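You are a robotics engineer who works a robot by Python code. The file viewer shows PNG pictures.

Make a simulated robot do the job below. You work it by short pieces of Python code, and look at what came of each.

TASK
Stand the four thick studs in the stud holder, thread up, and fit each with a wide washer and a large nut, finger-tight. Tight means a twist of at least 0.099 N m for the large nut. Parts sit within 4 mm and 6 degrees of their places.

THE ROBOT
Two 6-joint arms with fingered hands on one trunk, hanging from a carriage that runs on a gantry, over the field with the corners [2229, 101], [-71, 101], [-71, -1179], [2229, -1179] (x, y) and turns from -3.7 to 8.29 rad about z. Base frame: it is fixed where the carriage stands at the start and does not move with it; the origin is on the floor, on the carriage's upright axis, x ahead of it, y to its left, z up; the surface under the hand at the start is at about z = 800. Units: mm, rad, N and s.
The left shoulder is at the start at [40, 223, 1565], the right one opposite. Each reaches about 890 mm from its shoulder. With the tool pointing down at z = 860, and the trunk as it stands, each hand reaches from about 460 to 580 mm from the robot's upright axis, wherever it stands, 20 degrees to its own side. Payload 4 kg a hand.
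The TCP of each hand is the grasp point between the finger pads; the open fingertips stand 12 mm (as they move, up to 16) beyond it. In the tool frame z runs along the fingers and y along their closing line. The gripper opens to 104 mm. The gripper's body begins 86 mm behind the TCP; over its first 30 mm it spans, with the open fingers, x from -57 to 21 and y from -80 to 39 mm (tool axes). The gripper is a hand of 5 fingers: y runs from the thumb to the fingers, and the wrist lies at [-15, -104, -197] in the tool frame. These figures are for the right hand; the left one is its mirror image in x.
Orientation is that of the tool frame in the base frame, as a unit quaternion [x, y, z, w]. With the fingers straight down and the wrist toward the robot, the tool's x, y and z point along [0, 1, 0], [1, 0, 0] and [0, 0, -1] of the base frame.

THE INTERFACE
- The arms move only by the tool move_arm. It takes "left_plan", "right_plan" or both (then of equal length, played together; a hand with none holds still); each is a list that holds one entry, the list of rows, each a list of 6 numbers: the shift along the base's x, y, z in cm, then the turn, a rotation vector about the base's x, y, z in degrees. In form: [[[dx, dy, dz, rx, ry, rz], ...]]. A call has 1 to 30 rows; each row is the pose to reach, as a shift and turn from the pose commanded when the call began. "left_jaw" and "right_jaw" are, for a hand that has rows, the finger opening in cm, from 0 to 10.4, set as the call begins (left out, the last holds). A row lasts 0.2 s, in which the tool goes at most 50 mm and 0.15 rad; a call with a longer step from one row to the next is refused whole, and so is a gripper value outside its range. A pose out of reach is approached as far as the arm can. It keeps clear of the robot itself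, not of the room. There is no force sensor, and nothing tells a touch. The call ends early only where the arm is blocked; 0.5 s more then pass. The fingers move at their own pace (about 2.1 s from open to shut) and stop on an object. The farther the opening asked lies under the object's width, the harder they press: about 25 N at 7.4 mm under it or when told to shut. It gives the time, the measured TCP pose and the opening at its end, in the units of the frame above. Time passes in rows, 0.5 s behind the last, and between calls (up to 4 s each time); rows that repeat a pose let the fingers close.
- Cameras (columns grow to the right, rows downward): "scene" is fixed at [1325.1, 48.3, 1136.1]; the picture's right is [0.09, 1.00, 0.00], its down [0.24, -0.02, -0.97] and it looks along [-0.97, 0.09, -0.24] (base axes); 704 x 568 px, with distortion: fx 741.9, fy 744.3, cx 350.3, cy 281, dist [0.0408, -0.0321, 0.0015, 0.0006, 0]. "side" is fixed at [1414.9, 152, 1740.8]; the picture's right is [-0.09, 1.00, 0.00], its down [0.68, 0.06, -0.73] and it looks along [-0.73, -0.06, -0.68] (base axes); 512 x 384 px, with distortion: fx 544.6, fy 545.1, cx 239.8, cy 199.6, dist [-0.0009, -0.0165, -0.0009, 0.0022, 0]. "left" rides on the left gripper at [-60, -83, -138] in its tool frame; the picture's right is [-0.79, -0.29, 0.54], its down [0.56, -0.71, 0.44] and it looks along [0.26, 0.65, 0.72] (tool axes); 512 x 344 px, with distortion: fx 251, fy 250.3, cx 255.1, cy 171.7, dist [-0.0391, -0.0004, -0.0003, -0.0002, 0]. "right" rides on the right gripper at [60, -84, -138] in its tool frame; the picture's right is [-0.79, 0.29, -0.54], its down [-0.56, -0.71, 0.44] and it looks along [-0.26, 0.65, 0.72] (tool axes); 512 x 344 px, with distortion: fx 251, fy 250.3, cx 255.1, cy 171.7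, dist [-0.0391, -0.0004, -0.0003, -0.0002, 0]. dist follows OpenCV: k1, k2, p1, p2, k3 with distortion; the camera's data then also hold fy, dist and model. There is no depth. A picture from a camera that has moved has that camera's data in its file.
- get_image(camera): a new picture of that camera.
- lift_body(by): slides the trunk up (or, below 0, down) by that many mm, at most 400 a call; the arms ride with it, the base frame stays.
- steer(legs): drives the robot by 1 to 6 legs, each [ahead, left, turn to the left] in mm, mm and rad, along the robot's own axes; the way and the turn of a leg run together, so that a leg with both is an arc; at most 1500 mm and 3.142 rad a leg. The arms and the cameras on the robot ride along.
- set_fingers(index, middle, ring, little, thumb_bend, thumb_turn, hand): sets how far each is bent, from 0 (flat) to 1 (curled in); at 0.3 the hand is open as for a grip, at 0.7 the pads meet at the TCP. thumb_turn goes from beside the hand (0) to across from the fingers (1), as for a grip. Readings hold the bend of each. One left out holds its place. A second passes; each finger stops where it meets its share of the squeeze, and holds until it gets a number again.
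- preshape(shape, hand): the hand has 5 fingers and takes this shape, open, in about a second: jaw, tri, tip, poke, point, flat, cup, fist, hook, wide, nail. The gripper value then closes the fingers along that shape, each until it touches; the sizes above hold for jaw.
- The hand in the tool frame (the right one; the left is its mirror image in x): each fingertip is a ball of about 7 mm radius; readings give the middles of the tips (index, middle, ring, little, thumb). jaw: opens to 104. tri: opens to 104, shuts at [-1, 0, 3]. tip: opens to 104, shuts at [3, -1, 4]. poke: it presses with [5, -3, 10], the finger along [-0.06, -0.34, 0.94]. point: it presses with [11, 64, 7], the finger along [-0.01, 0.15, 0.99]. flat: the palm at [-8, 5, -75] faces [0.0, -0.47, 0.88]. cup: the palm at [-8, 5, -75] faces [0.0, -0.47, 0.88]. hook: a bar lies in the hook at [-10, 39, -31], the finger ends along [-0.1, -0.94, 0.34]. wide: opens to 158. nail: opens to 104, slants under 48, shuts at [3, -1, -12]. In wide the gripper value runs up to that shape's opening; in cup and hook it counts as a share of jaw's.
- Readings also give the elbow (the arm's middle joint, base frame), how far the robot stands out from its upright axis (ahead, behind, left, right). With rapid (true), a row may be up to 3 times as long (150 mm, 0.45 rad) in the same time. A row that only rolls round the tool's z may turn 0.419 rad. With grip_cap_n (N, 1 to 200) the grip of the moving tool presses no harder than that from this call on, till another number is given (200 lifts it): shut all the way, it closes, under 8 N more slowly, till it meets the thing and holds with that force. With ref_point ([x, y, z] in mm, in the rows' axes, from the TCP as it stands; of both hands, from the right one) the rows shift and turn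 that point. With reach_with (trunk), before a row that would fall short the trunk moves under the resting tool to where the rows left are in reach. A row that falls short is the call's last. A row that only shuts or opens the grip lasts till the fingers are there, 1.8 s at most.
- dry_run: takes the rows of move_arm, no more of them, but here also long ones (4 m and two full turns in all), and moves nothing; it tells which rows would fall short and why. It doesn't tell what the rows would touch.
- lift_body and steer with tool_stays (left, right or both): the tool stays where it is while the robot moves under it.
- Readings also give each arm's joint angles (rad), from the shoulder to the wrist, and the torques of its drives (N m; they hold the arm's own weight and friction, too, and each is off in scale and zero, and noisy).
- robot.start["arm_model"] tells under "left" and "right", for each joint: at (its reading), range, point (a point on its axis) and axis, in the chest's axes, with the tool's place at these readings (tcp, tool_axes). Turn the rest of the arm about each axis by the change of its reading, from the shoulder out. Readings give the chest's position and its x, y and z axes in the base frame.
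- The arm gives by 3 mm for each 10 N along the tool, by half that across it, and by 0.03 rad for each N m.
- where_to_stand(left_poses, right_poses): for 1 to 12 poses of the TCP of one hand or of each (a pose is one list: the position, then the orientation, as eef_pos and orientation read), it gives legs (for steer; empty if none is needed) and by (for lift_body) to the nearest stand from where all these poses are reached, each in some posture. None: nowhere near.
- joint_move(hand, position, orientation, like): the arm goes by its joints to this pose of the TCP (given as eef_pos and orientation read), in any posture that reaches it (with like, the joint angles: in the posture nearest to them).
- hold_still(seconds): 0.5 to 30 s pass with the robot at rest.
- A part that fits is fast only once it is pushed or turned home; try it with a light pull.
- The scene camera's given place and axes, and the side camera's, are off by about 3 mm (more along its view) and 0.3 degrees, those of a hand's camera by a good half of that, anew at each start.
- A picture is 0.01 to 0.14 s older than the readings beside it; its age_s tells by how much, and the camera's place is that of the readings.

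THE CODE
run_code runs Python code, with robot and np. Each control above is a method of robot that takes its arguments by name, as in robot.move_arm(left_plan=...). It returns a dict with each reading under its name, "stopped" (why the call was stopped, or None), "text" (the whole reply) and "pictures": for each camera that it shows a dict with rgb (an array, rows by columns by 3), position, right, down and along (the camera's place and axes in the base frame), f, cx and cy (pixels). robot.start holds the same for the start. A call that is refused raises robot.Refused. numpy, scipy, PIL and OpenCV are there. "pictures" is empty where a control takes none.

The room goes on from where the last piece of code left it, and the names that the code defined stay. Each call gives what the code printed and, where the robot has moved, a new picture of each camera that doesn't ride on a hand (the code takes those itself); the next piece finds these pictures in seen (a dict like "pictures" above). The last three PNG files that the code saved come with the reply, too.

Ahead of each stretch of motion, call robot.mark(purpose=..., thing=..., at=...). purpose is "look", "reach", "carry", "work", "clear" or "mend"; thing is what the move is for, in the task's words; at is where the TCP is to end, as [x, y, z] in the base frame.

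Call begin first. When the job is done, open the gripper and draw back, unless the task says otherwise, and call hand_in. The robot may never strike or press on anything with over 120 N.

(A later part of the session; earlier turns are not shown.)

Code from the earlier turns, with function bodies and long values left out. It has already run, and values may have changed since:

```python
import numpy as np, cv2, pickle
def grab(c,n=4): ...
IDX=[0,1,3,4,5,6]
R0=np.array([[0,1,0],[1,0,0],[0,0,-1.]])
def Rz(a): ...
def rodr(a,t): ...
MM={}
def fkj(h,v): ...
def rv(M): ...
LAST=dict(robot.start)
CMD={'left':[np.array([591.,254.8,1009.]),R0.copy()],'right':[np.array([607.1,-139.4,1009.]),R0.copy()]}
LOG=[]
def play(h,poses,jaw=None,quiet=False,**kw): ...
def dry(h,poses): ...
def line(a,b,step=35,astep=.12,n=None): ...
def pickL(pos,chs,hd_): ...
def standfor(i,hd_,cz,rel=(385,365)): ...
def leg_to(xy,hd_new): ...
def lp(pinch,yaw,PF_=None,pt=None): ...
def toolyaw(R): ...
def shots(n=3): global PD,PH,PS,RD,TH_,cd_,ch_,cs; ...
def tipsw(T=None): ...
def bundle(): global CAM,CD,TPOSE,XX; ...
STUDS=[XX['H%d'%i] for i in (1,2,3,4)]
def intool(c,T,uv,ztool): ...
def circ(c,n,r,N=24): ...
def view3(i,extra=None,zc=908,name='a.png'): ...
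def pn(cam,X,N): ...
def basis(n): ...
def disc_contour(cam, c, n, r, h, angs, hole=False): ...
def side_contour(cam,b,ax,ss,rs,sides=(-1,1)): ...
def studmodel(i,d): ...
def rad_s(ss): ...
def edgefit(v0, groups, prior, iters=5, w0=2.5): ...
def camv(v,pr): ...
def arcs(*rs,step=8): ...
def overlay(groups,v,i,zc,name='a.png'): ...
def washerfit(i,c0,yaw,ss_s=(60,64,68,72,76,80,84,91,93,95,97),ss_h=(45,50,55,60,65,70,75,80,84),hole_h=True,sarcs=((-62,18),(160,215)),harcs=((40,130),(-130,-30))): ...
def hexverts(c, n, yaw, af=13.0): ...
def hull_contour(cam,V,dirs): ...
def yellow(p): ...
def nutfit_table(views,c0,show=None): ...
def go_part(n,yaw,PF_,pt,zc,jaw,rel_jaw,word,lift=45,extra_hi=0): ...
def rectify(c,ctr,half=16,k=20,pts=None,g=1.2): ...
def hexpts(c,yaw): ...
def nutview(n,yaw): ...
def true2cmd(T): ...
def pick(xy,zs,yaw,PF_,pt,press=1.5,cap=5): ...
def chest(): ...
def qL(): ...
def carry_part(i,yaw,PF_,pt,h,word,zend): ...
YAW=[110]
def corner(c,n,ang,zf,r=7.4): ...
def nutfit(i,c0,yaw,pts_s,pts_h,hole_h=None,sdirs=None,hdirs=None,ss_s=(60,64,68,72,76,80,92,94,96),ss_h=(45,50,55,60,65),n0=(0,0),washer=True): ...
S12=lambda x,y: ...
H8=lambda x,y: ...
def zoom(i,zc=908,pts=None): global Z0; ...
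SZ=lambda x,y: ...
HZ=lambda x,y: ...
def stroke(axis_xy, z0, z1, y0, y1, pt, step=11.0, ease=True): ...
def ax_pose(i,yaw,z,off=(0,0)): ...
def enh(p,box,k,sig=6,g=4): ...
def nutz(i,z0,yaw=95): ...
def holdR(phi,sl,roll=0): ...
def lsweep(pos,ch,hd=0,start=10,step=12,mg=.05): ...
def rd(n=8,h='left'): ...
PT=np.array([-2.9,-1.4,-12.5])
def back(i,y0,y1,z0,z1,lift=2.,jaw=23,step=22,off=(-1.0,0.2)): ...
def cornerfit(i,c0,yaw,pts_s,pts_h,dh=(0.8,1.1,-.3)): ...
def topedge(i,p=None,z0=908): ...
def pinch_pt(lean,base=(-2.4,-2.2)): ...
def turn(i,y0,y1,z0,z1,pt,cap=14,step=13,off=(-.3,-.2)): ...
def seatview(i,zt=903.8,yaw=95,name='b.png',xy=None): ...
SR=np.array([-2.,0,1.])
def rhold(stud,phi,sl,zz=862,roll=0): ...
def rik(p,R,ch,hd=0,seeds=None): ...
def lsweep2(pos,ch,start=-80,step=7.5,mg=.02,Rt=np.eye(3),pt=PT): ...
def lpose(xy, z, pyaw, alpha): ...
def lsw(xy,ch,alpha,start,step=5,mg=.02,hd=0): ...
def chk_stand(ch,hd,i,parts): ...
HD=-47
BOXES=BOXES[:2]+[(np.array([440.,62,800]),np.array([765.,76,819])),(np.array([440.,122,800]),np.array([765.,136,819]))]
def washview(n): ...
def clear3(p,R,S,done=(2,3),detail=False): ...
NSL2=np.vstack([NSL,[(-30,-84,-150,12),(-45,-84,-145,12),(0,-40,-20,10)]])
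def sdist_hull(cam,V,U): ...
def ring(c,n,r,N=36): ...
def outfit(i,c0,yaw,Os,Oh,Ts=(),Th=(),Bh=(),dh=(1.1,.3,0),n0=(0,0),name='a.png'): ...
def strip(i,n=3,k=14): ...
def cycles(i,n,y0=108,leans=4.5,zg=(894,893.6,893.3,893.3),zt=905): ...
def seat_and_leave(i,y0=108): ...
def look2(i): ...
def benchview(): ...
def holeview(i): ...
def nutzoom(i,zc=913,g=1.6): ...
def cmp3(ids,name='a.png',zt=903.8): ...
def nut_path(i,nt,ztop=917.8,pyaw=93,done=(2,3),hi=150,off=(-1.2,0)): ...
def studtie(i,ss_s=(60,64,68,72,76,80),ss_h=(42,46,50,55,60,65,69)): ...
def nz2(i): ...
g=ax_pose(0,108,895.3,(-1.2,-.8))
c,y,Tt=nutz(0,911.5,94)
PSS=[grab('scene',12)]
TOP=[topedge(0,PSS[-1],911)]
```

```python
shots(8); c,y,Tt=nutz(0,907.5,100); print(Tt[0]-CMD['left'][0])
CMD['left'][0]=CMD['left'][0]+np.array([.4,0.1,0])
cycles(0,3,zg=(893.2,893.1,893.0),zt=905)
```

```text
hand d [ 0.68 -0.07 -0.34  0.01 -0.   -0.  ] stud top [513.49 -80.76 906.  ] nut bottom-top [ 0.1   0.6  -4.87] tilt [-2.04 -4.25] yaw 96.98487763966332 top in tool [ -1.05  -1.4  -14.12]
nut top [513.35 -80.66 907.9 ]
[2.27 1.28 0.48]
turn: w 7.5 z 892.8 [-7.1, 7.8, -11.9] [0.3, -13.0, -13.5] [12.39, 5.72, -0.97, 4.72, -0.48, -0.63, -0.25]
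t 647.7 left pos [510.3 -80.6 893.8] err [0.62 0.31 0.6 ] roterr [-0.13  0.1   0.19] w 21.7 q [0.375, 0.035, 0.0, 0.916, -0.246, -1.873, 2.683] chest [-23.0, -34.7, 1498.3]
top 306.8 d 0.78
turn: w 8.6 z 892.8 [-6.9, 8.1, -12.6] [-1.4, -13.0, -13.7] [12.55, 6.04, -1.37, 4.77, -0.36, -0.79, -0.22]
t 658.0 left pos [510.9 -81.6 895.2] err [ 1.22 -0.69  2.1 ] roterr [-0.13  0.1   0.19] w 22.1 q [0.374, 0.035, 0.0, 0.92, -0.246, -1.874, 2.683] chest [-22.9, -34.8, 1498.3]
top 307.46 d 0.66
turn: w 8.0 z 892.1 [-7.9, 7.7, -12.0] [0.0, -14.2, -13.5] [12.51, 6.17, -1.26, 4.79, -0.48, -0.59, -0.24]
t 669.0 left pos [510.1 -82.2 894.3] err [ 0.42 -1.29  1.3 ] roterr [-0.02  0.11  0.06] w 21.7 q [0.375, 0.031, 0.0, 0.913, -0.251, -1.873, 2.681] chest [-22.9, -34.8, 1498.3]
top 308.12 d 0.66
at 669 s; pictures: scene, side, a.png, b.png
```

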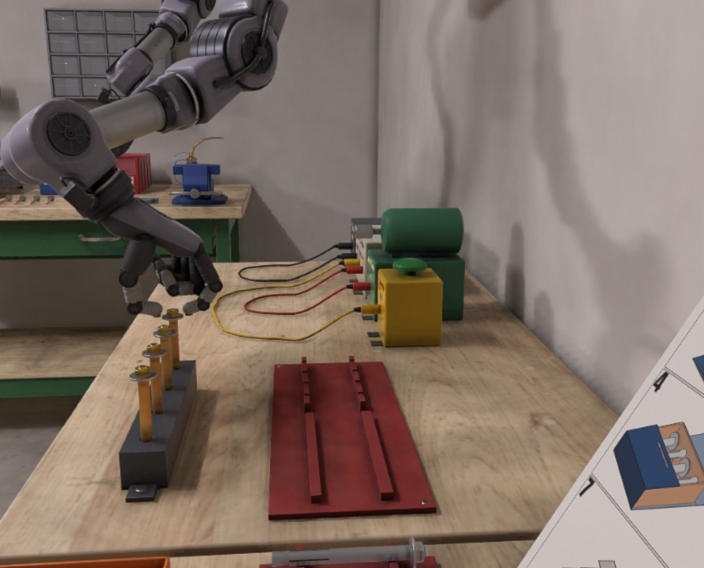

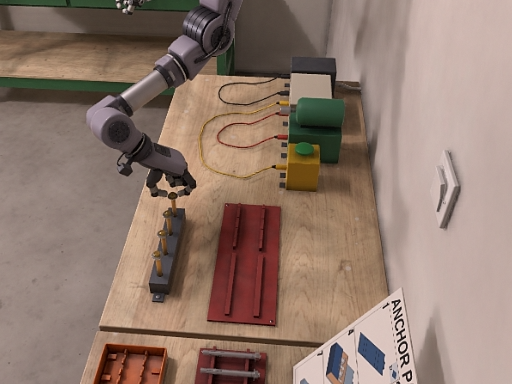

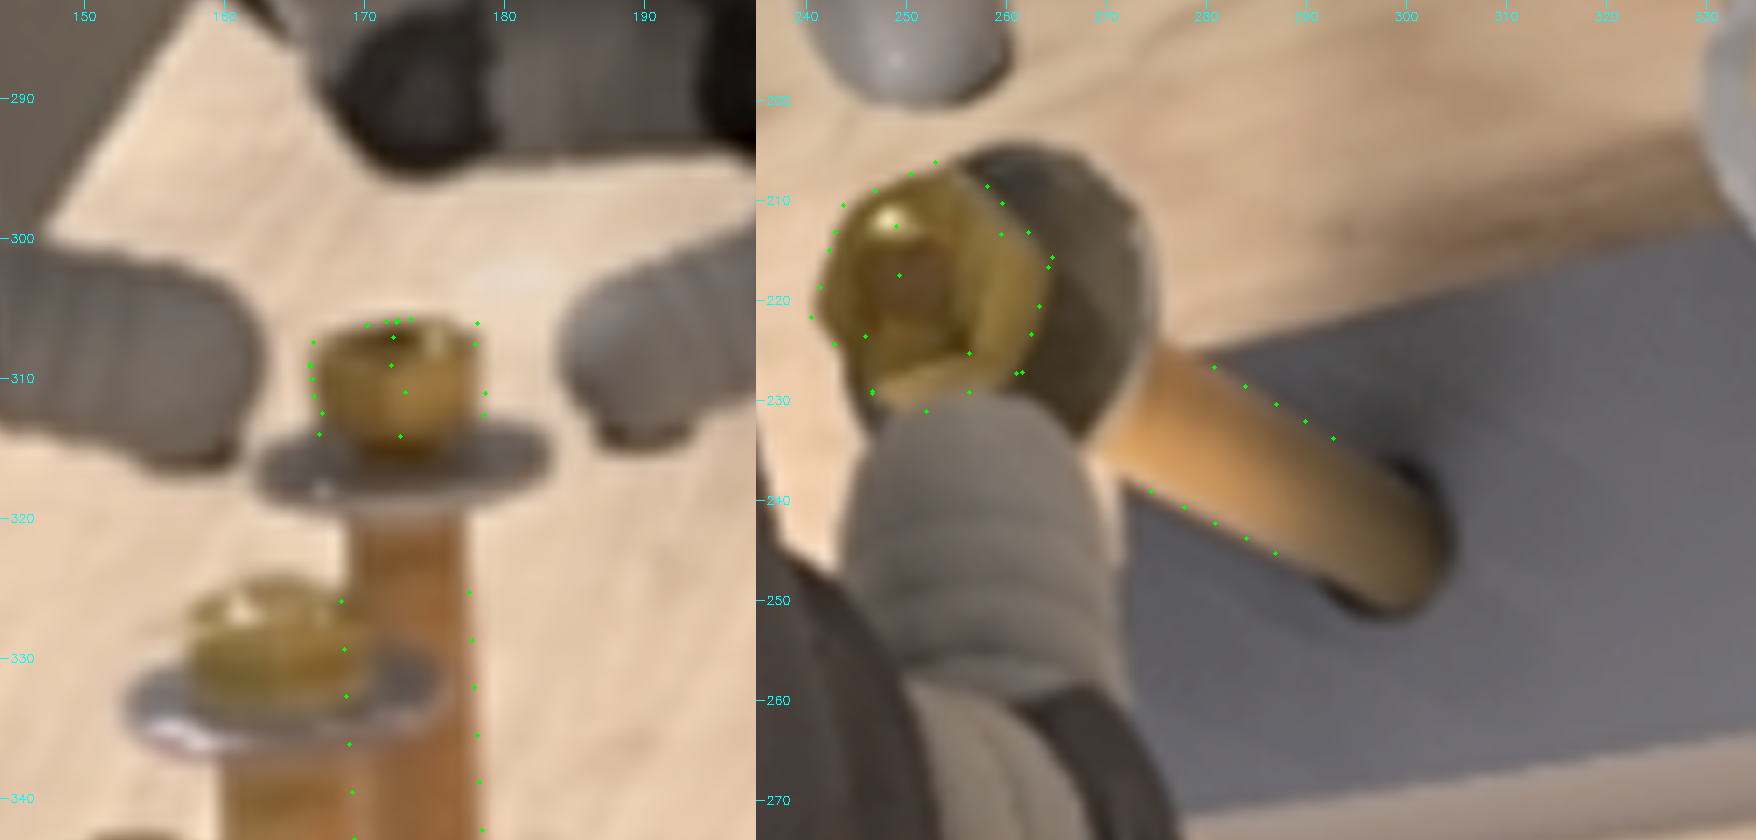

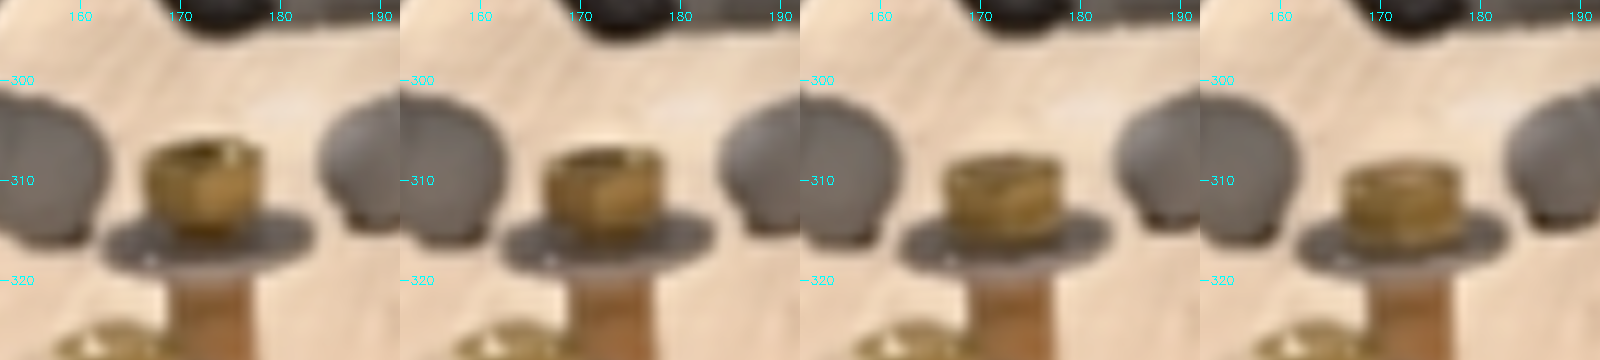

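```python
turn(0,108,-192,890.7,890.0,pinch_pt(5.0,(-2.7,-2.2)),cap=16,step=14)
back(0,-192,108,897,893.0,lift=4,jaw=22,off=(-1,-.6))
shots(24); seatview(0,zt=903.8,yaw=100); cmp3([0,1,2],'a.png')
```

```text
turn: w 7.2 z 893.4 [-7.4, 7.9, -12.0] [-0.3, -13.9, -11.9] [11.15, 6.19, -1.26, 3.79, -0.37, -0.55, -0.23]
t 678.7 left pos [511.1 -80.7 893.4] err [1.42 0.21 0.4 ] roterr [0.   0.   0.06] w 21.9 q [0.377, 0.033, 0.0, 0.909, -0.251, -1.871, 2.683] chest [-23.0, -34.6, 1498.3]
at 679 s; pictures: scene, side, b.png, a.png
```

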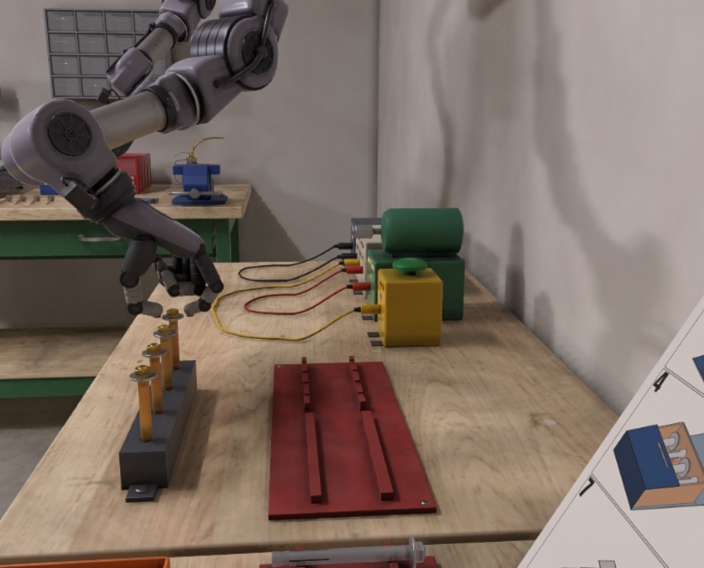

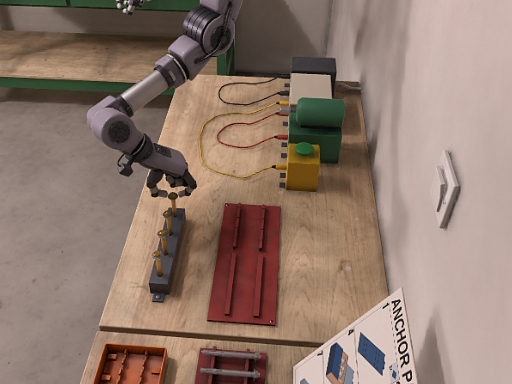

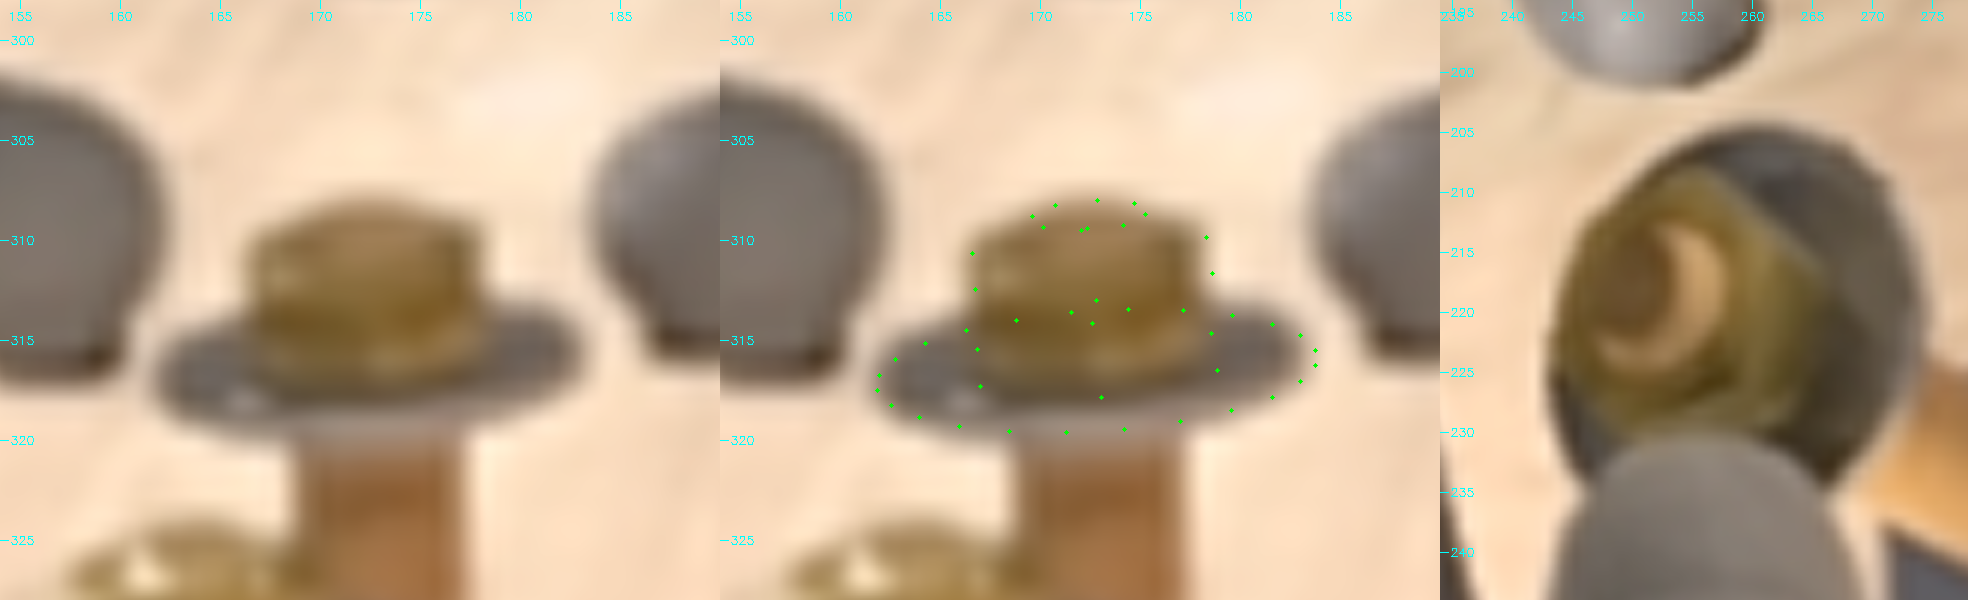

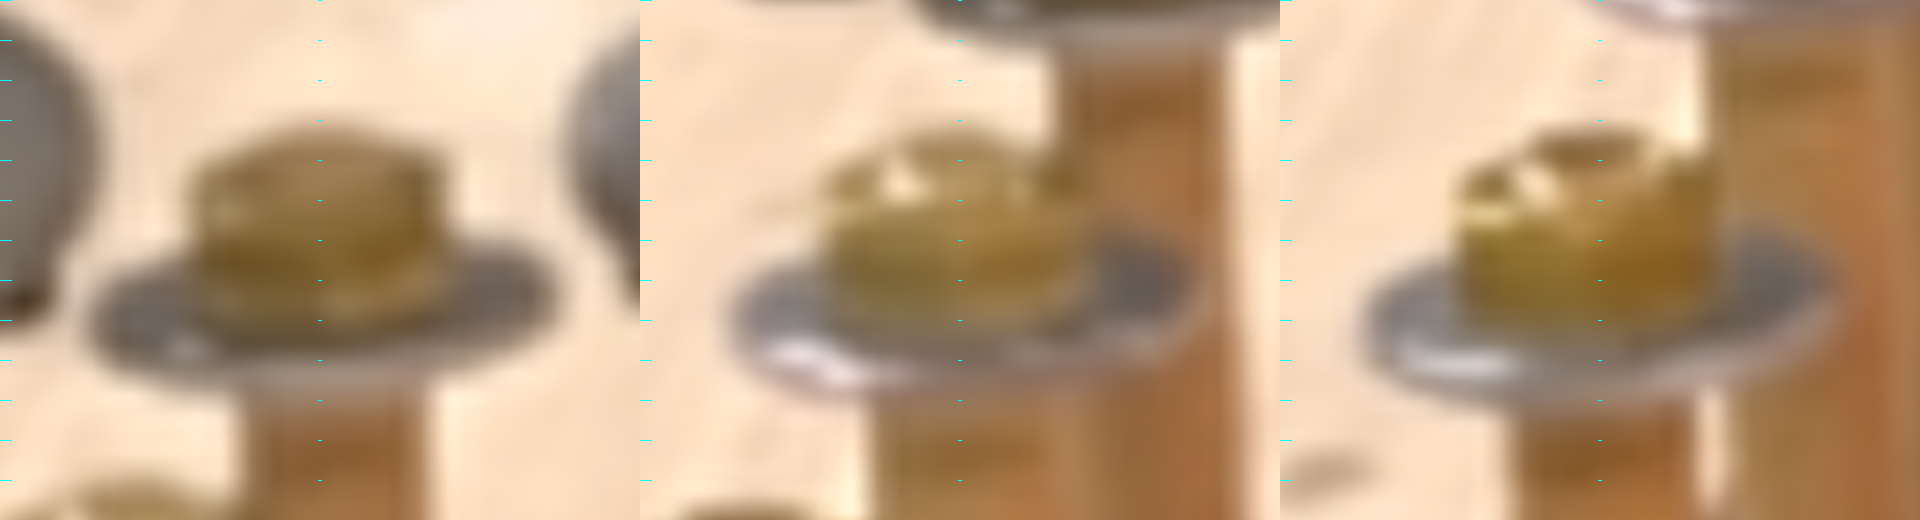

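```python
print(MM['left'][3],MM['right'][3],SR,IDX)
print({k:LAST[k] for k in LAST if k.startswith('right') or k in ('trunk travel left (down, up)','robot x, y, heading','stands out')})
Q=np.array([l['left_joint angles'] for l in LOG if 'left_joint angles' in l]); print(Q.min(0),Q.max(0))
Q=np.array([l['right_joint angles'] for l in LOG if 'right_joint angles' in l]); print(Q.min(0),Q.max(0))
print(NSL2.tolist()); print(BOXES)
```

```text
[[-1.15  2.97]
 [-0.17  2.57]
 [ 0.03  2.51]
 [-2.86  2.86]
 [-2.01  2.01]
 [-3.    3.  ]] [[-1.15  2.97]
 [-0.17  2.57]
 [ 0.03  2.51]
 [-2.86  2.86]
 [-2.01  2.01]
 [-3.    3.  ]] [-2.  0.  1.] [0, 1, 3, 4, 5, 6]
{'right_eef_pos': [-267.2, -384.8, 975.9], 'right_orientation': [0.84, -0.45, 0.265, 0.144], 'right_gripper_width': 18.5, 'right_shape': 'nail', 'right_bend': [0.72, 0.93, 0.95, 0.96, 0.5, 1.0], 'right_fingertips': [[7.1, 15.7, -12.6], [-10.2, -4.0, -47.2], [-25.7, -7.0, -55.6], [-41.9, -10.2, -62.0], [0.2, -17.2, -12.4]], 'right_joint angles': [-1.162, 0.559, 0.0, 2.239, 2.423, 1.166, -0.337], 'right_joint torques': [-4.87, 2.86, -0.2, 7.05, -0.33, 0.53, 0.13], 'right_elbow': [-466.2, -151.9, 1354.9], 'trunk travel left (down, up)': [-671.0, 129.0], 'robot x, y, heading': [-21.0, -34.4, -0.823], 'stands out': [538.0, 294.0, 402.0, 480.0]}
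[-0.5  -0.2   0.    0.36 -0.7  -1.96 -2.69] [ 0.49  0.53  0.    1.75  0.79 -0.38  2.72]
[-1.16 -0.25  0.    0.92 -0.34 -0.81 -2.48] [0.39 0.57 0.   2.24 2.74 1.71 1.12]
[[-10.0, 32.0, -60.0, 11.0], [11.0, 32.0, -60.0, 11.0], [-10.0, 27.0, -80.0, 12.0], [11.0, 27.0, -80.0, 12.0], [31.0, 25.0, -37.0, 10.0], [29.0, 3.0, -40.0, 9.0], [50.0, 20.0, -47.0, 10.0], [47.0, 0.0, -48.0, 9.0], [26.0, -7.0, -60.0, 9.0], [43.0, -9.0, -66.0, 9.0], [32.0, 25.0, -62.0, 11.0], [50.0, 22.0, -66.0, 11.0], [32.0, 27.0, -82.0, 12.0], [50.0, 22.0, -85.0, 12.0], [-0.0, -30.0, -90.0, 16.0], [-0.0, -10.0, -100.0, 18.0], [35.0, -10.0, -100.0, 18.0], [-0.0, -48.0, -115.0, 20.0], [30.0, -48.0, -115.0, 20.0], [15.0, -62.0, -143.0, 33.0], [15.0, -104.0, -197.0, 45.0], [-30.0, -104.0, -197.0, 45.0], [-60.0, -84.0, -138.0, 22.0], [-7.0, 9.0, -12.0, 7.0], [-8.0, 27.0, -13.0, 9.0], [-10.0, 42.0, -38.0, 11.0], [-0.0, -12.0, -13.0, 7.0], [-0.0, -32.0, -22.0, 10.0], [-0.0, -38.0, -52.0, 12.0], [-0.0, -32.0, -72.0, 16.0], [10.0, 30.0, -33.0, 10.0], [10.0, 6.0, -35.0, 9.0], [10.0, -3.0, -54.0, 8.0], [-30.0, -84.0, -150.0, 12.0], [-45.0, -84.0, -145.0, 12.0], [0.0, -40.0, -20.0, 10.0]]
[(array([ 489., -100.,  800.]), array([719. , -60. , 836.5])), (array([429.,  30., 800.]), array([777., 169., 806.])), (array([440.,  62., 800.]), array([765.,  76., 819.])), (array([440., 122., 800.]), array([765., 136., 819.]))]
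at 679 s; pictures: none, as the robot has not moved
```

```python
import time
chp,hd0=chest(); Hc=rodr([0,0,1.],hd0)
def q2pose(h,v,ch=None,hd=None):
    ch=chp if ch is None else ch; H=Hc if hd is None else rodr([0,0,1.],hd)
    p,R,_,ps=fkj(h,np.array(v,float)); return (ch+H@p,H@R)
q0=qL()
t0=time.time()
for q1,q4 in ((.1,1.2),(.4,1.0),(.7,.8),(1.0,.6),(.7,1.3),(1.0,1.2),(1.3,.7),(.3,.5)):
    base=np.array([q1,0,q4,q0[3],-1.5,2.0])
    P=[q2pose('left',q0+(base-q0)*s) for s in (.33,.66,1)]+[q2pose('left',base+[0,q2,0,0,0,0]) for q2 in np.arange(-.05,-.41,-.05)]
    txt=dry('left',P); print(q1,q4,txt[:330].replace('\n',' | '))
print(time.time()-t0)
```

```text
0.1 1.2 left hand would fall short: row 8, 9, 10, 11 (row 8: the arm would meet the robot's body; short by 33.0 mm and 0.052 rad; no clear posture reaches the last pose from here; it does with the tool turned by [-0.227, 0.122, 0.052] rad about the base axes; with reach_with the robot looks for a place from which the rows are in reach) | 
0.4 1.0 left hand would fall short: row 8, 9, 10, 11 (row 8: the arm would meet the robot's body; short by 15.0 mm and 0.017 rad; no clear posture reaches the last pose from here; it does with the tool turned by [-0.209, 0.14, 0.035] rad about the base axes; with reach_with the robot looks for a place from which the rows are in reach) | l
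0.7 0.8 left hand would fall short: row 10, 11 (row 10: the arm would meet the robot's body; short by 8.0 mm and 0.017 rad; no clear posture reaches the last pose from here; it does with the tool turned by [0.052, -0.227, 0.122] rad about the base axes; with reach_with the robot looks for a place from which the rows are in reach) | left f
1.0 0.6 every row is in reach | left fingertips at the last pose, as now bent (base frame): [[469.0, -518.0, 1131.0], [456.0, -499.0, 1169.0], [445.0, -486.0, 1174.0], [433.0, -474.0, 1179.0], [443.0, -532.0, 1152.0]]
0.7 1.3 left hand would fall short: row 10, 11 (row 10: the arm would meet the robot's body; short by 9.0 mm and 0.017 rad; the last pose is in reach with the trunk moved by -200.0 mm; with reach_with the robot looks for a place from which the rows are in reach) | left fingertips at the last pose, as now bent (base frame): [[502.0, -493.0
1.0 1.2 every row is in reach | left fingertips at the last pose, as now bent (base frame): [[536.0, -545.0, 1367.0], [513.0, -512.0, 1386.0], [500.0, -501.0, 1382.0], [487.0, -490.0, 1377.0], [507.0, -551.0, 1387.0]]
1.3 0.7 every row is in reach | left fingertips at the last pose, as now bent (base frame): [[530.0, -582.0, 1380.0], [509.0, -553.0, 1406.0], [497.0, -540.0, 1405.0], [485.0, -527.0, 1403.0], [500.0, -590.0, 1398.0]]
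0.3 0.5 left hand would fall short: row 8, 9, 10, 11 (row 8: the arm would meet the robot's body; short by 39.0 mm and 0.052 rad; no clear posture reaches the last pose from here; with reach_with the robot looks for a place from which the rows are in reach) | left fingertips at the last pose, as now bent (base frame): [[176.0, -204.0, 788
1.9990572929382324
at 679 s; pictures: scene, side
```

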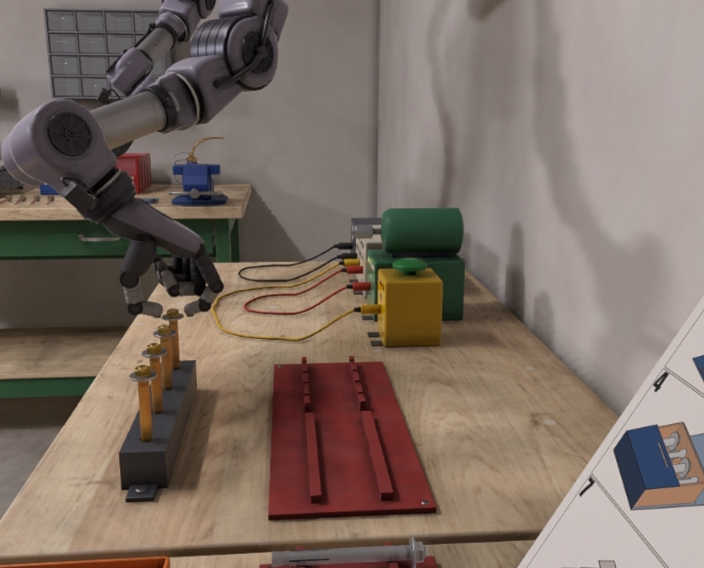

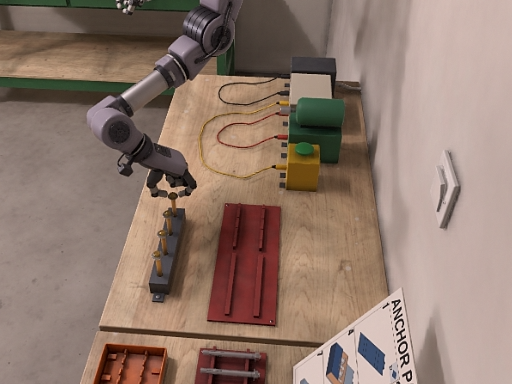

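```python
import re
LIM={}
for q1 in (0,.2,.35,.45,.55,.65,.75,.85,.95):
    base=np.array([q1,0,.9,q0[3],-1.5,2.0]); q2s=np.arange(-.14,-.405,-.0125)
    P=[q2pose('left',q0+(base-q0)*s) for s in (.33,.66,1)]+[q2pose('left',base+[0,q2,0,0,0,0]) for q2 in q2s]
    txt=dry('left',P); m=re.search(r'fall short: row (\d+)',txt)
    LIM[q1]=q2s[int(m.group(1))-5] if m else -.4
print(LIM)
```

```text
{0: np.float64(-0.20250000000000007), 0.2: np.float64(-0.19000000000000006), 0.35: np.float64(-0.20250000000000007), 0.45: np.float64(-0.2400000000000001), 0.55: np.float64(-0.29000000000000015), 0.65: np.float64(-0.31500000000000017), 0.75: np.float64(-0.3525000000000002), 0.85: np.float64(-0.39000000000000024), 0.95: -0.4}
at 679 s; pictures: scene, side
```

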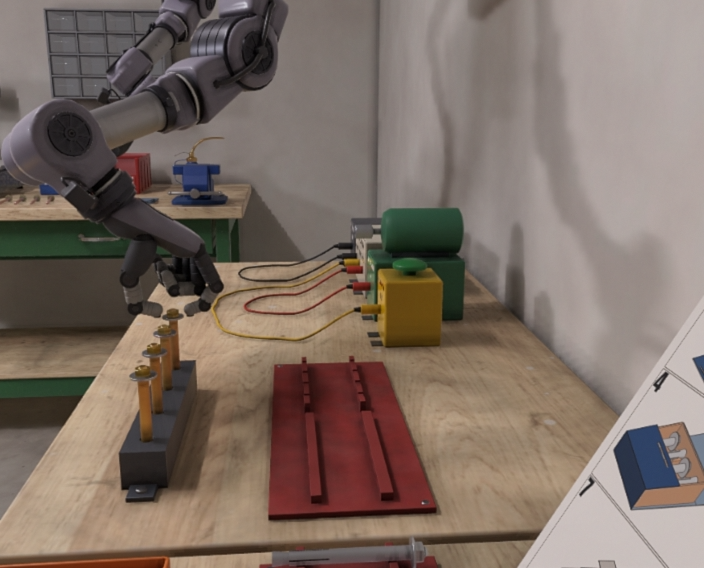

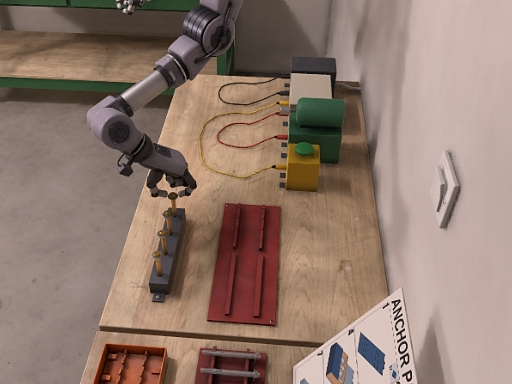

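```python
LQ=np.array(list(LIM.keys())); LV=np.array(list(LIM.values()))
RG=MM['left'][3].copy(); RG[1,0]=-.40143
def ik2(h,pos,R,v,ch,hd=0.,it=25,mg=.03):
    H=rodr([0,0,1.],hd); pos=H.T@(np.array(pos,float)-ch); R=H.T@R; v=np.array(v,float)
    for k in range(it):
        p,Ro,J,_=fkj(h,v); e=np.r_[pos-p,200*rv(R@Ro.T)]; n=np.linalg.norm(e)
        if n<.2: break
        d=np.linalg.solve(J.T@J+20*np.eye(6),J.T@e); m=np.abs(d).max()
        if m>.4:d*=.4/m
        v=v+d
    return v,n
def mg2(v):
    m=np.minimum(v-RG[:,0],RG[:,1]-v); m[1]=v[1]-np.interp(v[0],LQ,LV); m[2]=min(m[2],v[2]-.35); return m.min()
def upr(xy,yaw,z=892):
    R=Rz(yaw)@R0; p=np.r_[xy[:2],0]-R@np.r_[PT[:2],0]; p[2]=z; return p,R
def lrange(xy,ch,mg=.02,step=10):
    v,e=ik2('left',*upr(xy,-60),[.7,-.2,.9,.6,-1.2,-.8],ch,0,40)
    if e>1 or mg2(v)<mg: return None
    out={-60:v}
    for sg in (-1,1):
        w=v;a=-60
        while abs(a+60)<200:
            w2,e=ik2('left',*upr(xy,a+sg*step),w,ch,0,12)
            if e>1 or mg2(w2)<mg or np.abs(w2-w).max()>.6: break
            w=w2;a+=sg*step; out[a]=w
    return dict(sorted(out.items()))
def rrange(xy,ch,sl=10,mg=.02):
    out={}
    for s in ([.6,-.2,.9,-1.5,-1.0,0],[.6,-.2,.9,1.5,1.0,0],[.6,-.2,.9,1.5,-1.0,0],[.6,-.2,.9,-1.5,1.0,0]):
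        v,e=ik2('right',*rhold(np.r_[xy,0],100,sl),s,ch,0,40)
        if e>1 or v[2]<.1: continue
        for sg in(-1,1):
            w=v
            for a in range(100,100+sg*90,sg*10):
                w,e=ik2('right',*rhold(np.r_[xy,0],a,sl),w,ch,0,12)
                if e>1: break
                if mg2(w)>mg: out[a]=w
        if len(out): break
    return dict(sorted(out.items()))
t0=time.time(); RES=[]
for cz in (1100,1175,1250,1325,1400):
    for sx in (500,575,650,725):
        row=[]
        for sy in (25,75,125):
            ch=np.array([0,0,cz]); xy=np.array([sx,sy]); L=lrange(xy,ch); Rr=rrange(xy,ch)
            RES.append((cz,sx,sy,L,Rr)); row.append('%s|%s'%('-' if not L else '%d..%d'%(min(L),max(L)),'-' if not Rr else '%d..%d'%(min(Rr),max(Rr))))
        print(cz,sx,row)
print(time.time()-t0)
```

```text
1100 500 ['-|110..150', '-|130..160', '-|150..150']
1100 575 ['-|100..140', '-|110..140', '-|130..130']
1100 650 ['-100..-50|90..120', '-100..-30|100..120', '-90..-10|110..120']
1100 725 ['-60..-20|80..100', '-60..0|90..100', '-60..60|90..100']
1175 500 ['-|110..150', '-|130..150', '-|140..150']
1175 575 ['-|100..130', '-70..-60|110..130', '-70..-40|120..130']
1175 650 ['-100..-50|90..110', '-100..-40|100..110', '-100..-10|100..110']
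1175 725 ['-|-', '-60..10|-', '-60..50|-']
1250 500 ['-|100..140', '-|120..140', '-|130..130']
1250 575 ['-|90..120', '-|110..120', '-90..-40|110..120']
1250 650 ['-90..-50|80..100', '-90..-40|90..100', '-90..-20|100..100']
1250 725 ['-|-', '-|-', '-|-']
1325 500 ['-|90..120', '-|110..120', '-100..-60|120..120']
1325 575 ['-|90..100', '-|100..100', '-130..-40|100..100']
1325 650 ['-80..-50|-', '-80..-40|-', '-80..-10|-']
1325 725 ['-|-', '-|-', '-|-']
1400 500 ['-|70..100', '-|100..100', '-180..-60|-']
1400 575 ['-|-', '-100..-60|-', '-100..-40|-']
1400 650 ['-60..-40|-', '-60..-30|-', '-60..-10|-']
1400 725 ['-|-', '-|-', '-|-']
1.9629154205322266
at 679 s; pictures: none, as the robot has not moved
```

```python
def lrange(xy,ch,alpha=0,mg=.025,step=5,start=-70):
    f=lambda a:lpose(xy,905,a,alpha)
    v,e=ik2('left',*f(start),[.7,-.2,.9,.6,-1.2,-.8],ch,0,40)
    if e>1 or mg2(v)<mg: return None
    out={start:v}
    for sg in (-1,1):
        w=v;a=start
        while abs(a-start)<200:
            w2,e=ik2('left',*f(a+sg*step),w,ch,0,12)
            if e>1 or mg2(w2)<mg or np.abs(w2-w).max()>.35: break
            w=w2;a+=sg*step; out[a]=w
    return dict(sorted(out.items()))
def rrange(xy,ch,sl=10,mg=.025):
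    out={}
    v,e=ik2('right',*rhold(np.r_[xy,0],110,sl,858),[.6,-.2,.9,-1.5,-1.0,0],ch,0,40)
    if e>1 or v[2]<.1: return out
    for sg in(-1,1):
        w=v
        for a in range(110,110+sg*50,sg*5):
            w,e=ik2('right',*rhold(np.r_[xy,0],a,sl,858),w,ch,0,12)
            if e>1: break
            if mg2(w)>mg: out[a]=w
    return dict(sorted(out.items()))
t0=time.time(); RES=[]
for cz in range(1150,1451,30):
    for sx in range(420,701,30):
        for sy in range(30,151,15):
            ch=np.array([0,0,cz]); xy=np.array([sx,sy]); Rr=rrange(xy,ch,15)
            ok=[]
            for ph in Rr:
                hd=105-ph; c=STUDS[0][:2]-Rz(hd)[:2,:2]@xy
                if c[0]>-62: ok.append(ph)
            if not ok: continue
            for al in (0,-10,-20,-30):
                L=lrange(xy,ch,al)
                if L: RES.append((al,max(L)-min(L),cz,sx,sy,min(L),max(L),ok))
for al in (0,-10,-20,-30):
    for r in sorted([r for r in RES if r[0]==al],key=lambda r:-r[1])[:7]: print(r)
print(time.time()-t0)
```

```text
(0, 85, 1450, 420, 135, -145, -60, [110])
(0, 80, 1300, 570, 105, -150, -70, [105])
(0, 75, 1360, 510, 150, -130, -55, [115])
(0, 75, 1390, 480, 135, -135, -60, [115])
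(0, 70, 1330, 540, 135, -130, -60, [115])
(0, 70, 1360, 510, 135, -130, -60, [115])
(0, 70, 1420, 450, 120, -140, -70, [115])
(-10, 95, 1330, 540, 120, -150, -55, [110, 115])
(-10, 95, 1450, 420, 135, -140, -45, [110])
(-10, 90, 1330, 540, 105, -150, -60, [110, 115])
(-10, 85, 1360, 510, 150, -120, -35, [115])
(-10, 85, 1390, 510, 105, -150, -65, [105, 110])
(-10, 80, 1270, 570, 90, -140, -60, [110, 120])
(-10, 80, 1300, 570, 105, -135, -55, [105])
(-20, 150, 1390, 480, 120, -185, -35, [115])
(-20, 135, 1450, 420, 135, -160, -25, [110])
(-20, 130, 1420, 450, 120, -165, -35, [115])
(-20, 115, 1360, 510, 135, -145, -30, [115])
(-20, 115, 1420, 450, 105, -160, -45, [115])
(-20, 110, 1390, 480, 105, -160, -50, [115])
(-20, 105, 1330, 540, 135, -130, -25, [115])
(-30, 150, 1450, 420, 135, -160, -10, [110])
(-30, 120, 1390, 480, 135, -130, -10, [115])
(-30, 120, 1420, 450, 120, -140, -20, [115])
(-30, 110, 1360, 510, 150, -115, -5, [115])
(-30, 110, 1420, 450, 105, -135, -25, [115])
(-30, 110, 1450, 420, 90, -145, -35, [110])
(-30, 105, 1360, 510, 135, -115, -10, [115])
19.26692771911621
at 679 s; pictures: none, as the robot has not moved
```

```python
def insp(cz,sx,sy,al,ph,sl=15,ys=range(-30,-171,-15)):
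    ch=np.array([0,0,cz]); xy=np.array([sx,sy])
    v,e=ik2('right',*rhold(np.r_[xy,0],ph,sl,858),[.6,-.2,.9,-1.5,-1.0,0],ch,0,60); print('R',np.round(v,2),round(e,1),'q2 margin',round(v[1]-np.interp(v[0],LQ,LV),3))
    v,e=ik2('left',*lpose(xy,905,-70,al),[.7,-.2,.9,.6,-1.2,-.8],ch,0,60)
    for y in np.linspace(-70,ys[0],5): v,e=ik2('left',*lpose(xy,905,y,al),v,ch,0,20)
    for y in ys:
        for yy in (y+10,y+5,y): v,e=ik2('left',*lpose(xy,905,yy,al),v,ch,0,20)
        print('  L',y,np.round(v,2),round(e,1),'q2m',round(v[1]-np.interp(v[0],LQ,LV),3))
insp(1330,540,112,-10,112); insp(1300,570,105,0,105); insp(1390,480,125,-10,115)
```

```text
R [ 0.55 -0.21  0.78  1.27 -1.1  -0.32] 0.1 q2 margin 0.073
  L -30 [ 0.24 -0.3   1.7  -0.01 -1.33 -0.17] 0.0 q2m -0.107
  L -45 [ 0.3  -0.22  1.66  0.2  -1.44 -0.38] 0.0 q2m -0.023
  L -60 [ 0.37 -0.16  1.59  0.38 -1.55 -0.58] 0.0 q2m 0.049
  L -75 [ 0.45 -0.12  1.49  0.51 -1.65 -0.78] 0.0 q2m 0.118
  L -90 [ 0.54 -0.11  1.35  0.58 -1.76 -1.  ] 0.0 q2m 0.178
  L -105 [ 0.64 -0.11  1.18  0.6  -1.86 -1.22] 0.0 q2m 0.201
  L -120 [ 0.74 -0.13  0.99  0.57 -1.93 -1.47] 0.0 q2m 0.218
  L -135 [ 0.86 -0.16  0.76  0.49 -1.97 -1.73] 0.0 q2m 0.228
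  L -150 [ 1.01 -0.2   0.45  0.38 -1.93 -2.  ] 0.1 q2m 0.202
  L -165 [ 1.08 -0.24  0.28  0.25 -1.93 -2.23] 17.7 q2m 0.162
R [ 0.49 -0.23  0.97  1.18 -1.03 -0.15] 0.0 q2 margin 0.025
  L -30 [ 0.31 -0.39  1.64 -0.22 -1.27 -0.23] 0.0 q2m -0.194
  L -45 [ 0.35 -0.31  1.65  0.01 -1.37 -0.46] 0.0 q2m -0.108
  L -60 [ 0.4  -0.23  1.61  0.23 -1.48 -0.66] 0.0 q2m -0.01
  L -75 [ 0.47 -0.17  1.54  0.41 -1.58 -0.85] 0.0 q2m 0.08
  L -90 [ 0.55 -0.13  1.42  0.55 -1.69 -1.06] 0.0 q2m 0.161
  L -105 [ 0.65 -0.11  1.27  0.62 -1.8  -1.27] 0.0 q2m 0.202
  L -120 [ 0.75 -0.12  1.08  0.64 -1.89 -1.51] 0.0 q2m 0.238
  L -135 [ 0.88 -0.13  0.84  0.6  -1.95 -1.76] 0.0 q2m 0.259
  L -150 [ 1.05 -0.16  0.48  0.51 -1.92 -2.06] 0.1 q2m 0.239
  L -165 [ 1.33 -0.19 -0.1   0.4  -1.75 -2.39] 14.4 q2m 0.207
R [ 0.54 -0.22  0.56  1.36 -1.1  -0.57] 0.1 q2 margin 0.068
  L -30 [ 0.04 -0.28  1.77  0.04 -1.21 -0.23] 0.0 q2m -0.078
  L -45 [ 0.09 -0.2   1.74  0.24 -1.33 -0.44] 0.0 q2m 0.001
  L -60 [ 0.16 -0.13  1.68  0.41 -1.46 -0.64] 0.0 q2m 0.059
  L -75 [ 0.25 -0.1   1.59  0.53 -1.58 -0.85] 0.0 q2m 0.097
  L -90 [ 0.33 -0.08  1.48  0.59 -1.71 -1.06] 0.0 q2m 0.116
  L -105 [ 0.42 -0.09  1.34  0.6  -1.83 -1.28] 0.0 q2m 0.136
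  L -120 [ 0.51 -0.12  1.19  0.55 -1.93 -1.51] 0.0 q2m 0.152
  L -135 [ 0.6  -0.16  1.03  0.45 -2.   -1.75] 0.0 q2m 0.145
  L -150 [ 0.67 -0.2   0.87  0.32 -2.04 -2.  ] 0.0 q2m 0.125
  L -165 [ 0.73 -0.24  0.73  0.17 -2.05 -2.25] 0.0 q2m 0.102
at 679 s; pictures: none, as the robot has not moved
```

```python
CZ=1300.; SXY=np.array([568.,108.]); HD2=-3.; PHI=110; SL=15; ZH=860
def stand(i): return np.r_[STUDS[i][:2]-Rz(HD2)[:2,:2]@SXY,CZ]
print(stand(0),stand(3))
insp(CZ,*SXY,0,PHI,ys=range(-60,-156,-10))
hovL=lpose(STUDS[0][:2],950,-72,0); print(hovL[0],toolyaw(hovL[1]))
def ride(seq,pose,v):
    out=[]
    for ch,hd in seq:
        v,e=ik2('left',*pose,v,ch,np.radians(hd),30); out.append((round(mg2(v),2),round(e,1)))
    print(out,np.round(v,2))
c0=chp.copy(); c1=stand(0)
v0,e=ik2('left',*hovL,[0,.3,1.4,0,-1,0],c0,np.radians(HD),60); print(v0,e)
S=np.linspace(0,1,6)
ride([(c0+[0,0,(CZ-c0[2])*s],HD) for s in S]+[(np.r_[c0[:2]+(c1-c0)[:2]*s,CZ],HD+(HD2-HD)*s) for s in S],hovL,v0)
ride([(np.r_[c0[:2]+(c1-c0)[:2]*s,c0[2]],HD+(HD2-HD)*s) for s in S]+[(np.r_[c1[:2],c0[2]+(CZ-c0[2])*s],HD2) for s in S],hovL,v0)
```

```text
[ -59.01 -158.87 1300.  ] [ 121.05 -158.64 1300.  ]
R [ 0.57 -0.22  0.83  1.23 -1.09 -0.22] 0.0 q2 margin 0.079
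  L -60 [ 0.39 -0.23  1.62  0.24 -1.48 -0.66] 0.0 q2m -0.006
  L -70 [ 0.44 -0.18  1.58  0.36 -1.55 -0.79] 0.0 q2m 0.055
  L -80 [ 0.49 -0.15  1.51  0.47 -1.63 -0.92] 0.0 q2m 0.113
  L -90 [ 0.54 -0.12  1.43  0.55 -1.7  -1.05] 0.0 q2m 0.164
  L -100 [ 0.61 -0.11  1.34  0.61 -1.77 -1.2 ] 0.0 q2m 0.194
  L -110 [ 0.67 -0.11  1.23  0.64 -1.84 -1.35] 0.0 q2m 0.217
  L -120 [ 0.74 -0.11  1.1   0.65 -1.9  -1.5 ] 0.0 q2m 0.24
  L -130 [ 0.82 -0.12  0.95  0.63 -1.94 -1.67] 0.0 q2m 0.258
  L -140 [ 0.91 -0.14  0.77  0.58 -1.97 -1.85] 0.0 q2m 0.258
  L -150 [ 1.03 -0.16  0.53  0.52 -1.95 -2.05] 0.0 q2m 0.242
[518.29 -81.64 936.9 ] -54.323655427784956
[-0.28  0.37  1.79  0.42 -0.8  -0.07] 0.0213886199569602
[(np.float64(0.58), np.float64(0.0)), (np.float64(0.59), np.float64(0.0)), (np.float64(0.48), np.float64(0.0)), (np.float64(0.37), np.float64(0.0)), (np.float64(0.27), np.float64(0.0)), (np.float64(0.19), np.float64(0.0)), (np.float64(0.19), np.float64(0.0)), (np.float64(0.27), np.float64(0.0)), (np.float64(0.39), np.float64(0.0)), (np.float64(0.28), np.float64(0.0)), (np.float64(0.14), np.float64(0.2)), (np.float64(0.06), np.float64(0.2))] [ 0.48 -0.2   1.66  0.34 -1.66 -0.73]
[(np.float64(0.58), np.float64(0.0)), (np.float64(0.47), np.float64(0.1)), (np.float64(0.36), np.float64(0.1)), (np.float64(0.25), np.float64(0.1)), (np.float64(0.15), np.float64(0.1)), (np.float64(0.09), np.float64(0.2)), (np.float64(0.09), np.float64(0.2)), (np.float64(0.07), np.float64(0.0)), (np.float64(0.06), np.float64(0.0)), (np.float64(0.05), np.float64(0.0)), (np.float64(0.05), np.float64(0.0)), (np.float64(0.06), np.float64(0.0))] [ 0.48 -0.2   1.66  0.34 -1.66 -0.73]
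at 679 s; pictures: none, as the robot has not moved
```

```python
turn(0,108,-192,890.8,890.0,pinch_pt(5.5,(-2.9,-2.2)),cap=22,step=13)
shots(4); zoom(0,904)
```

```text
turn: w 7.8 z 892.5 [-7.0, 8.3, -11.6] [0.8, -13.4, -15.0] [11.24, 5.31, -1.23, 3.63, -0.24, -0.21, -0.28]
at 685 s; pictures: scene, side, a.png
```

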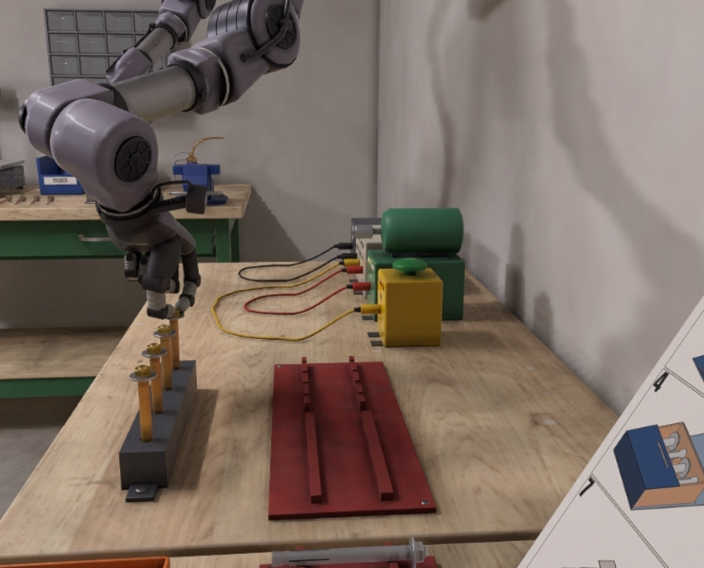

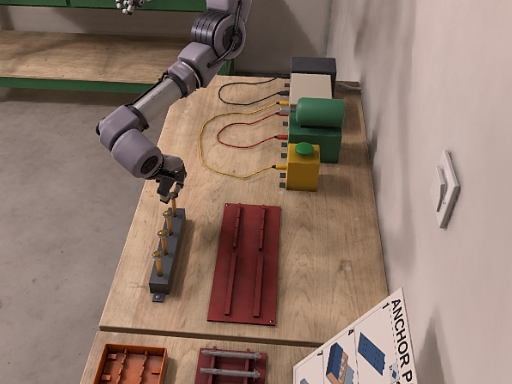

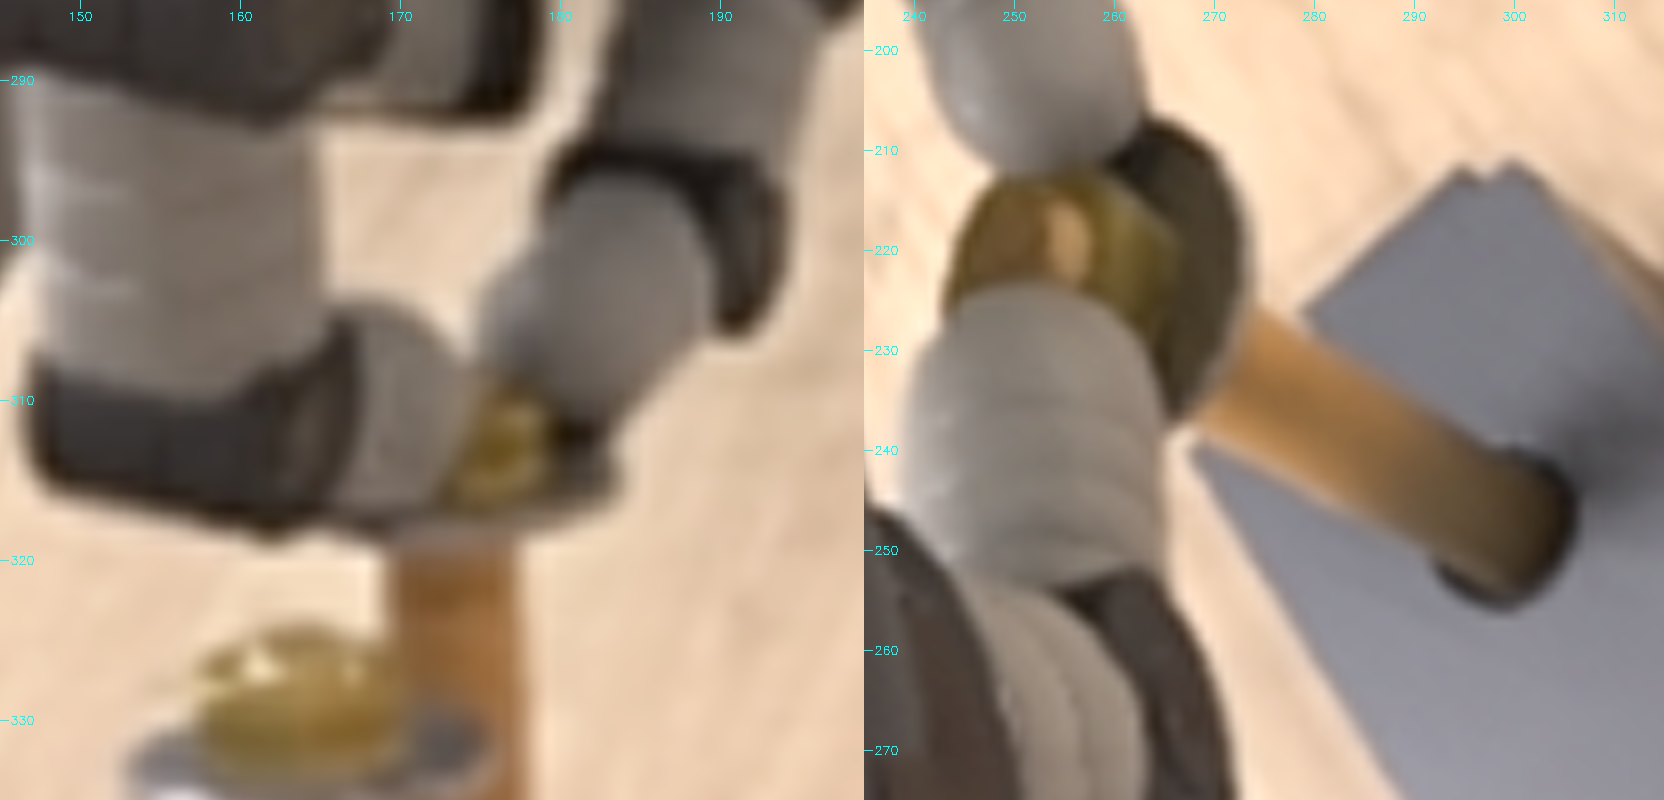

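```python
a=CMD['left']; y=-192; yE=-56
g=ax_pose(0,yE,937)
robot.mark(purpose='clear',thing='large nut',at=g[0].tolist())
n=17; P=[(a[0]+[0,0,2],a[1]),ax_pose(0,y,897)]
for k in range(1,n+1):
    s=k/n; P.append(ax_pose(0,y+(yE-y)*(k-.5 if k<n else n)/n if k>1 else y+4,897+40*(1-(1-s)**2.2)))
print(dry('left',P).split('\n')[0])
try:
    play('left',P,jaw=24); YAW[0]=yE
except robot.Refused as e: print('refused',e)
shots(4); shots(24); cmp3([0,1,2],'a.png')
```

```text
every row is in reach
t 689.3 left pos [518.6 -80.1 937.7] err [1.55 0.18 0.7 ] roterr [0.19 0.18 0.33] w 24.9 q [-0.251, 0.368, 0.0, 1.796, 0.414, -0.89, -0.096] chest [-22.9, -34.8, 1498.3]
at 689 s; pictures: scene, side, a.png
```

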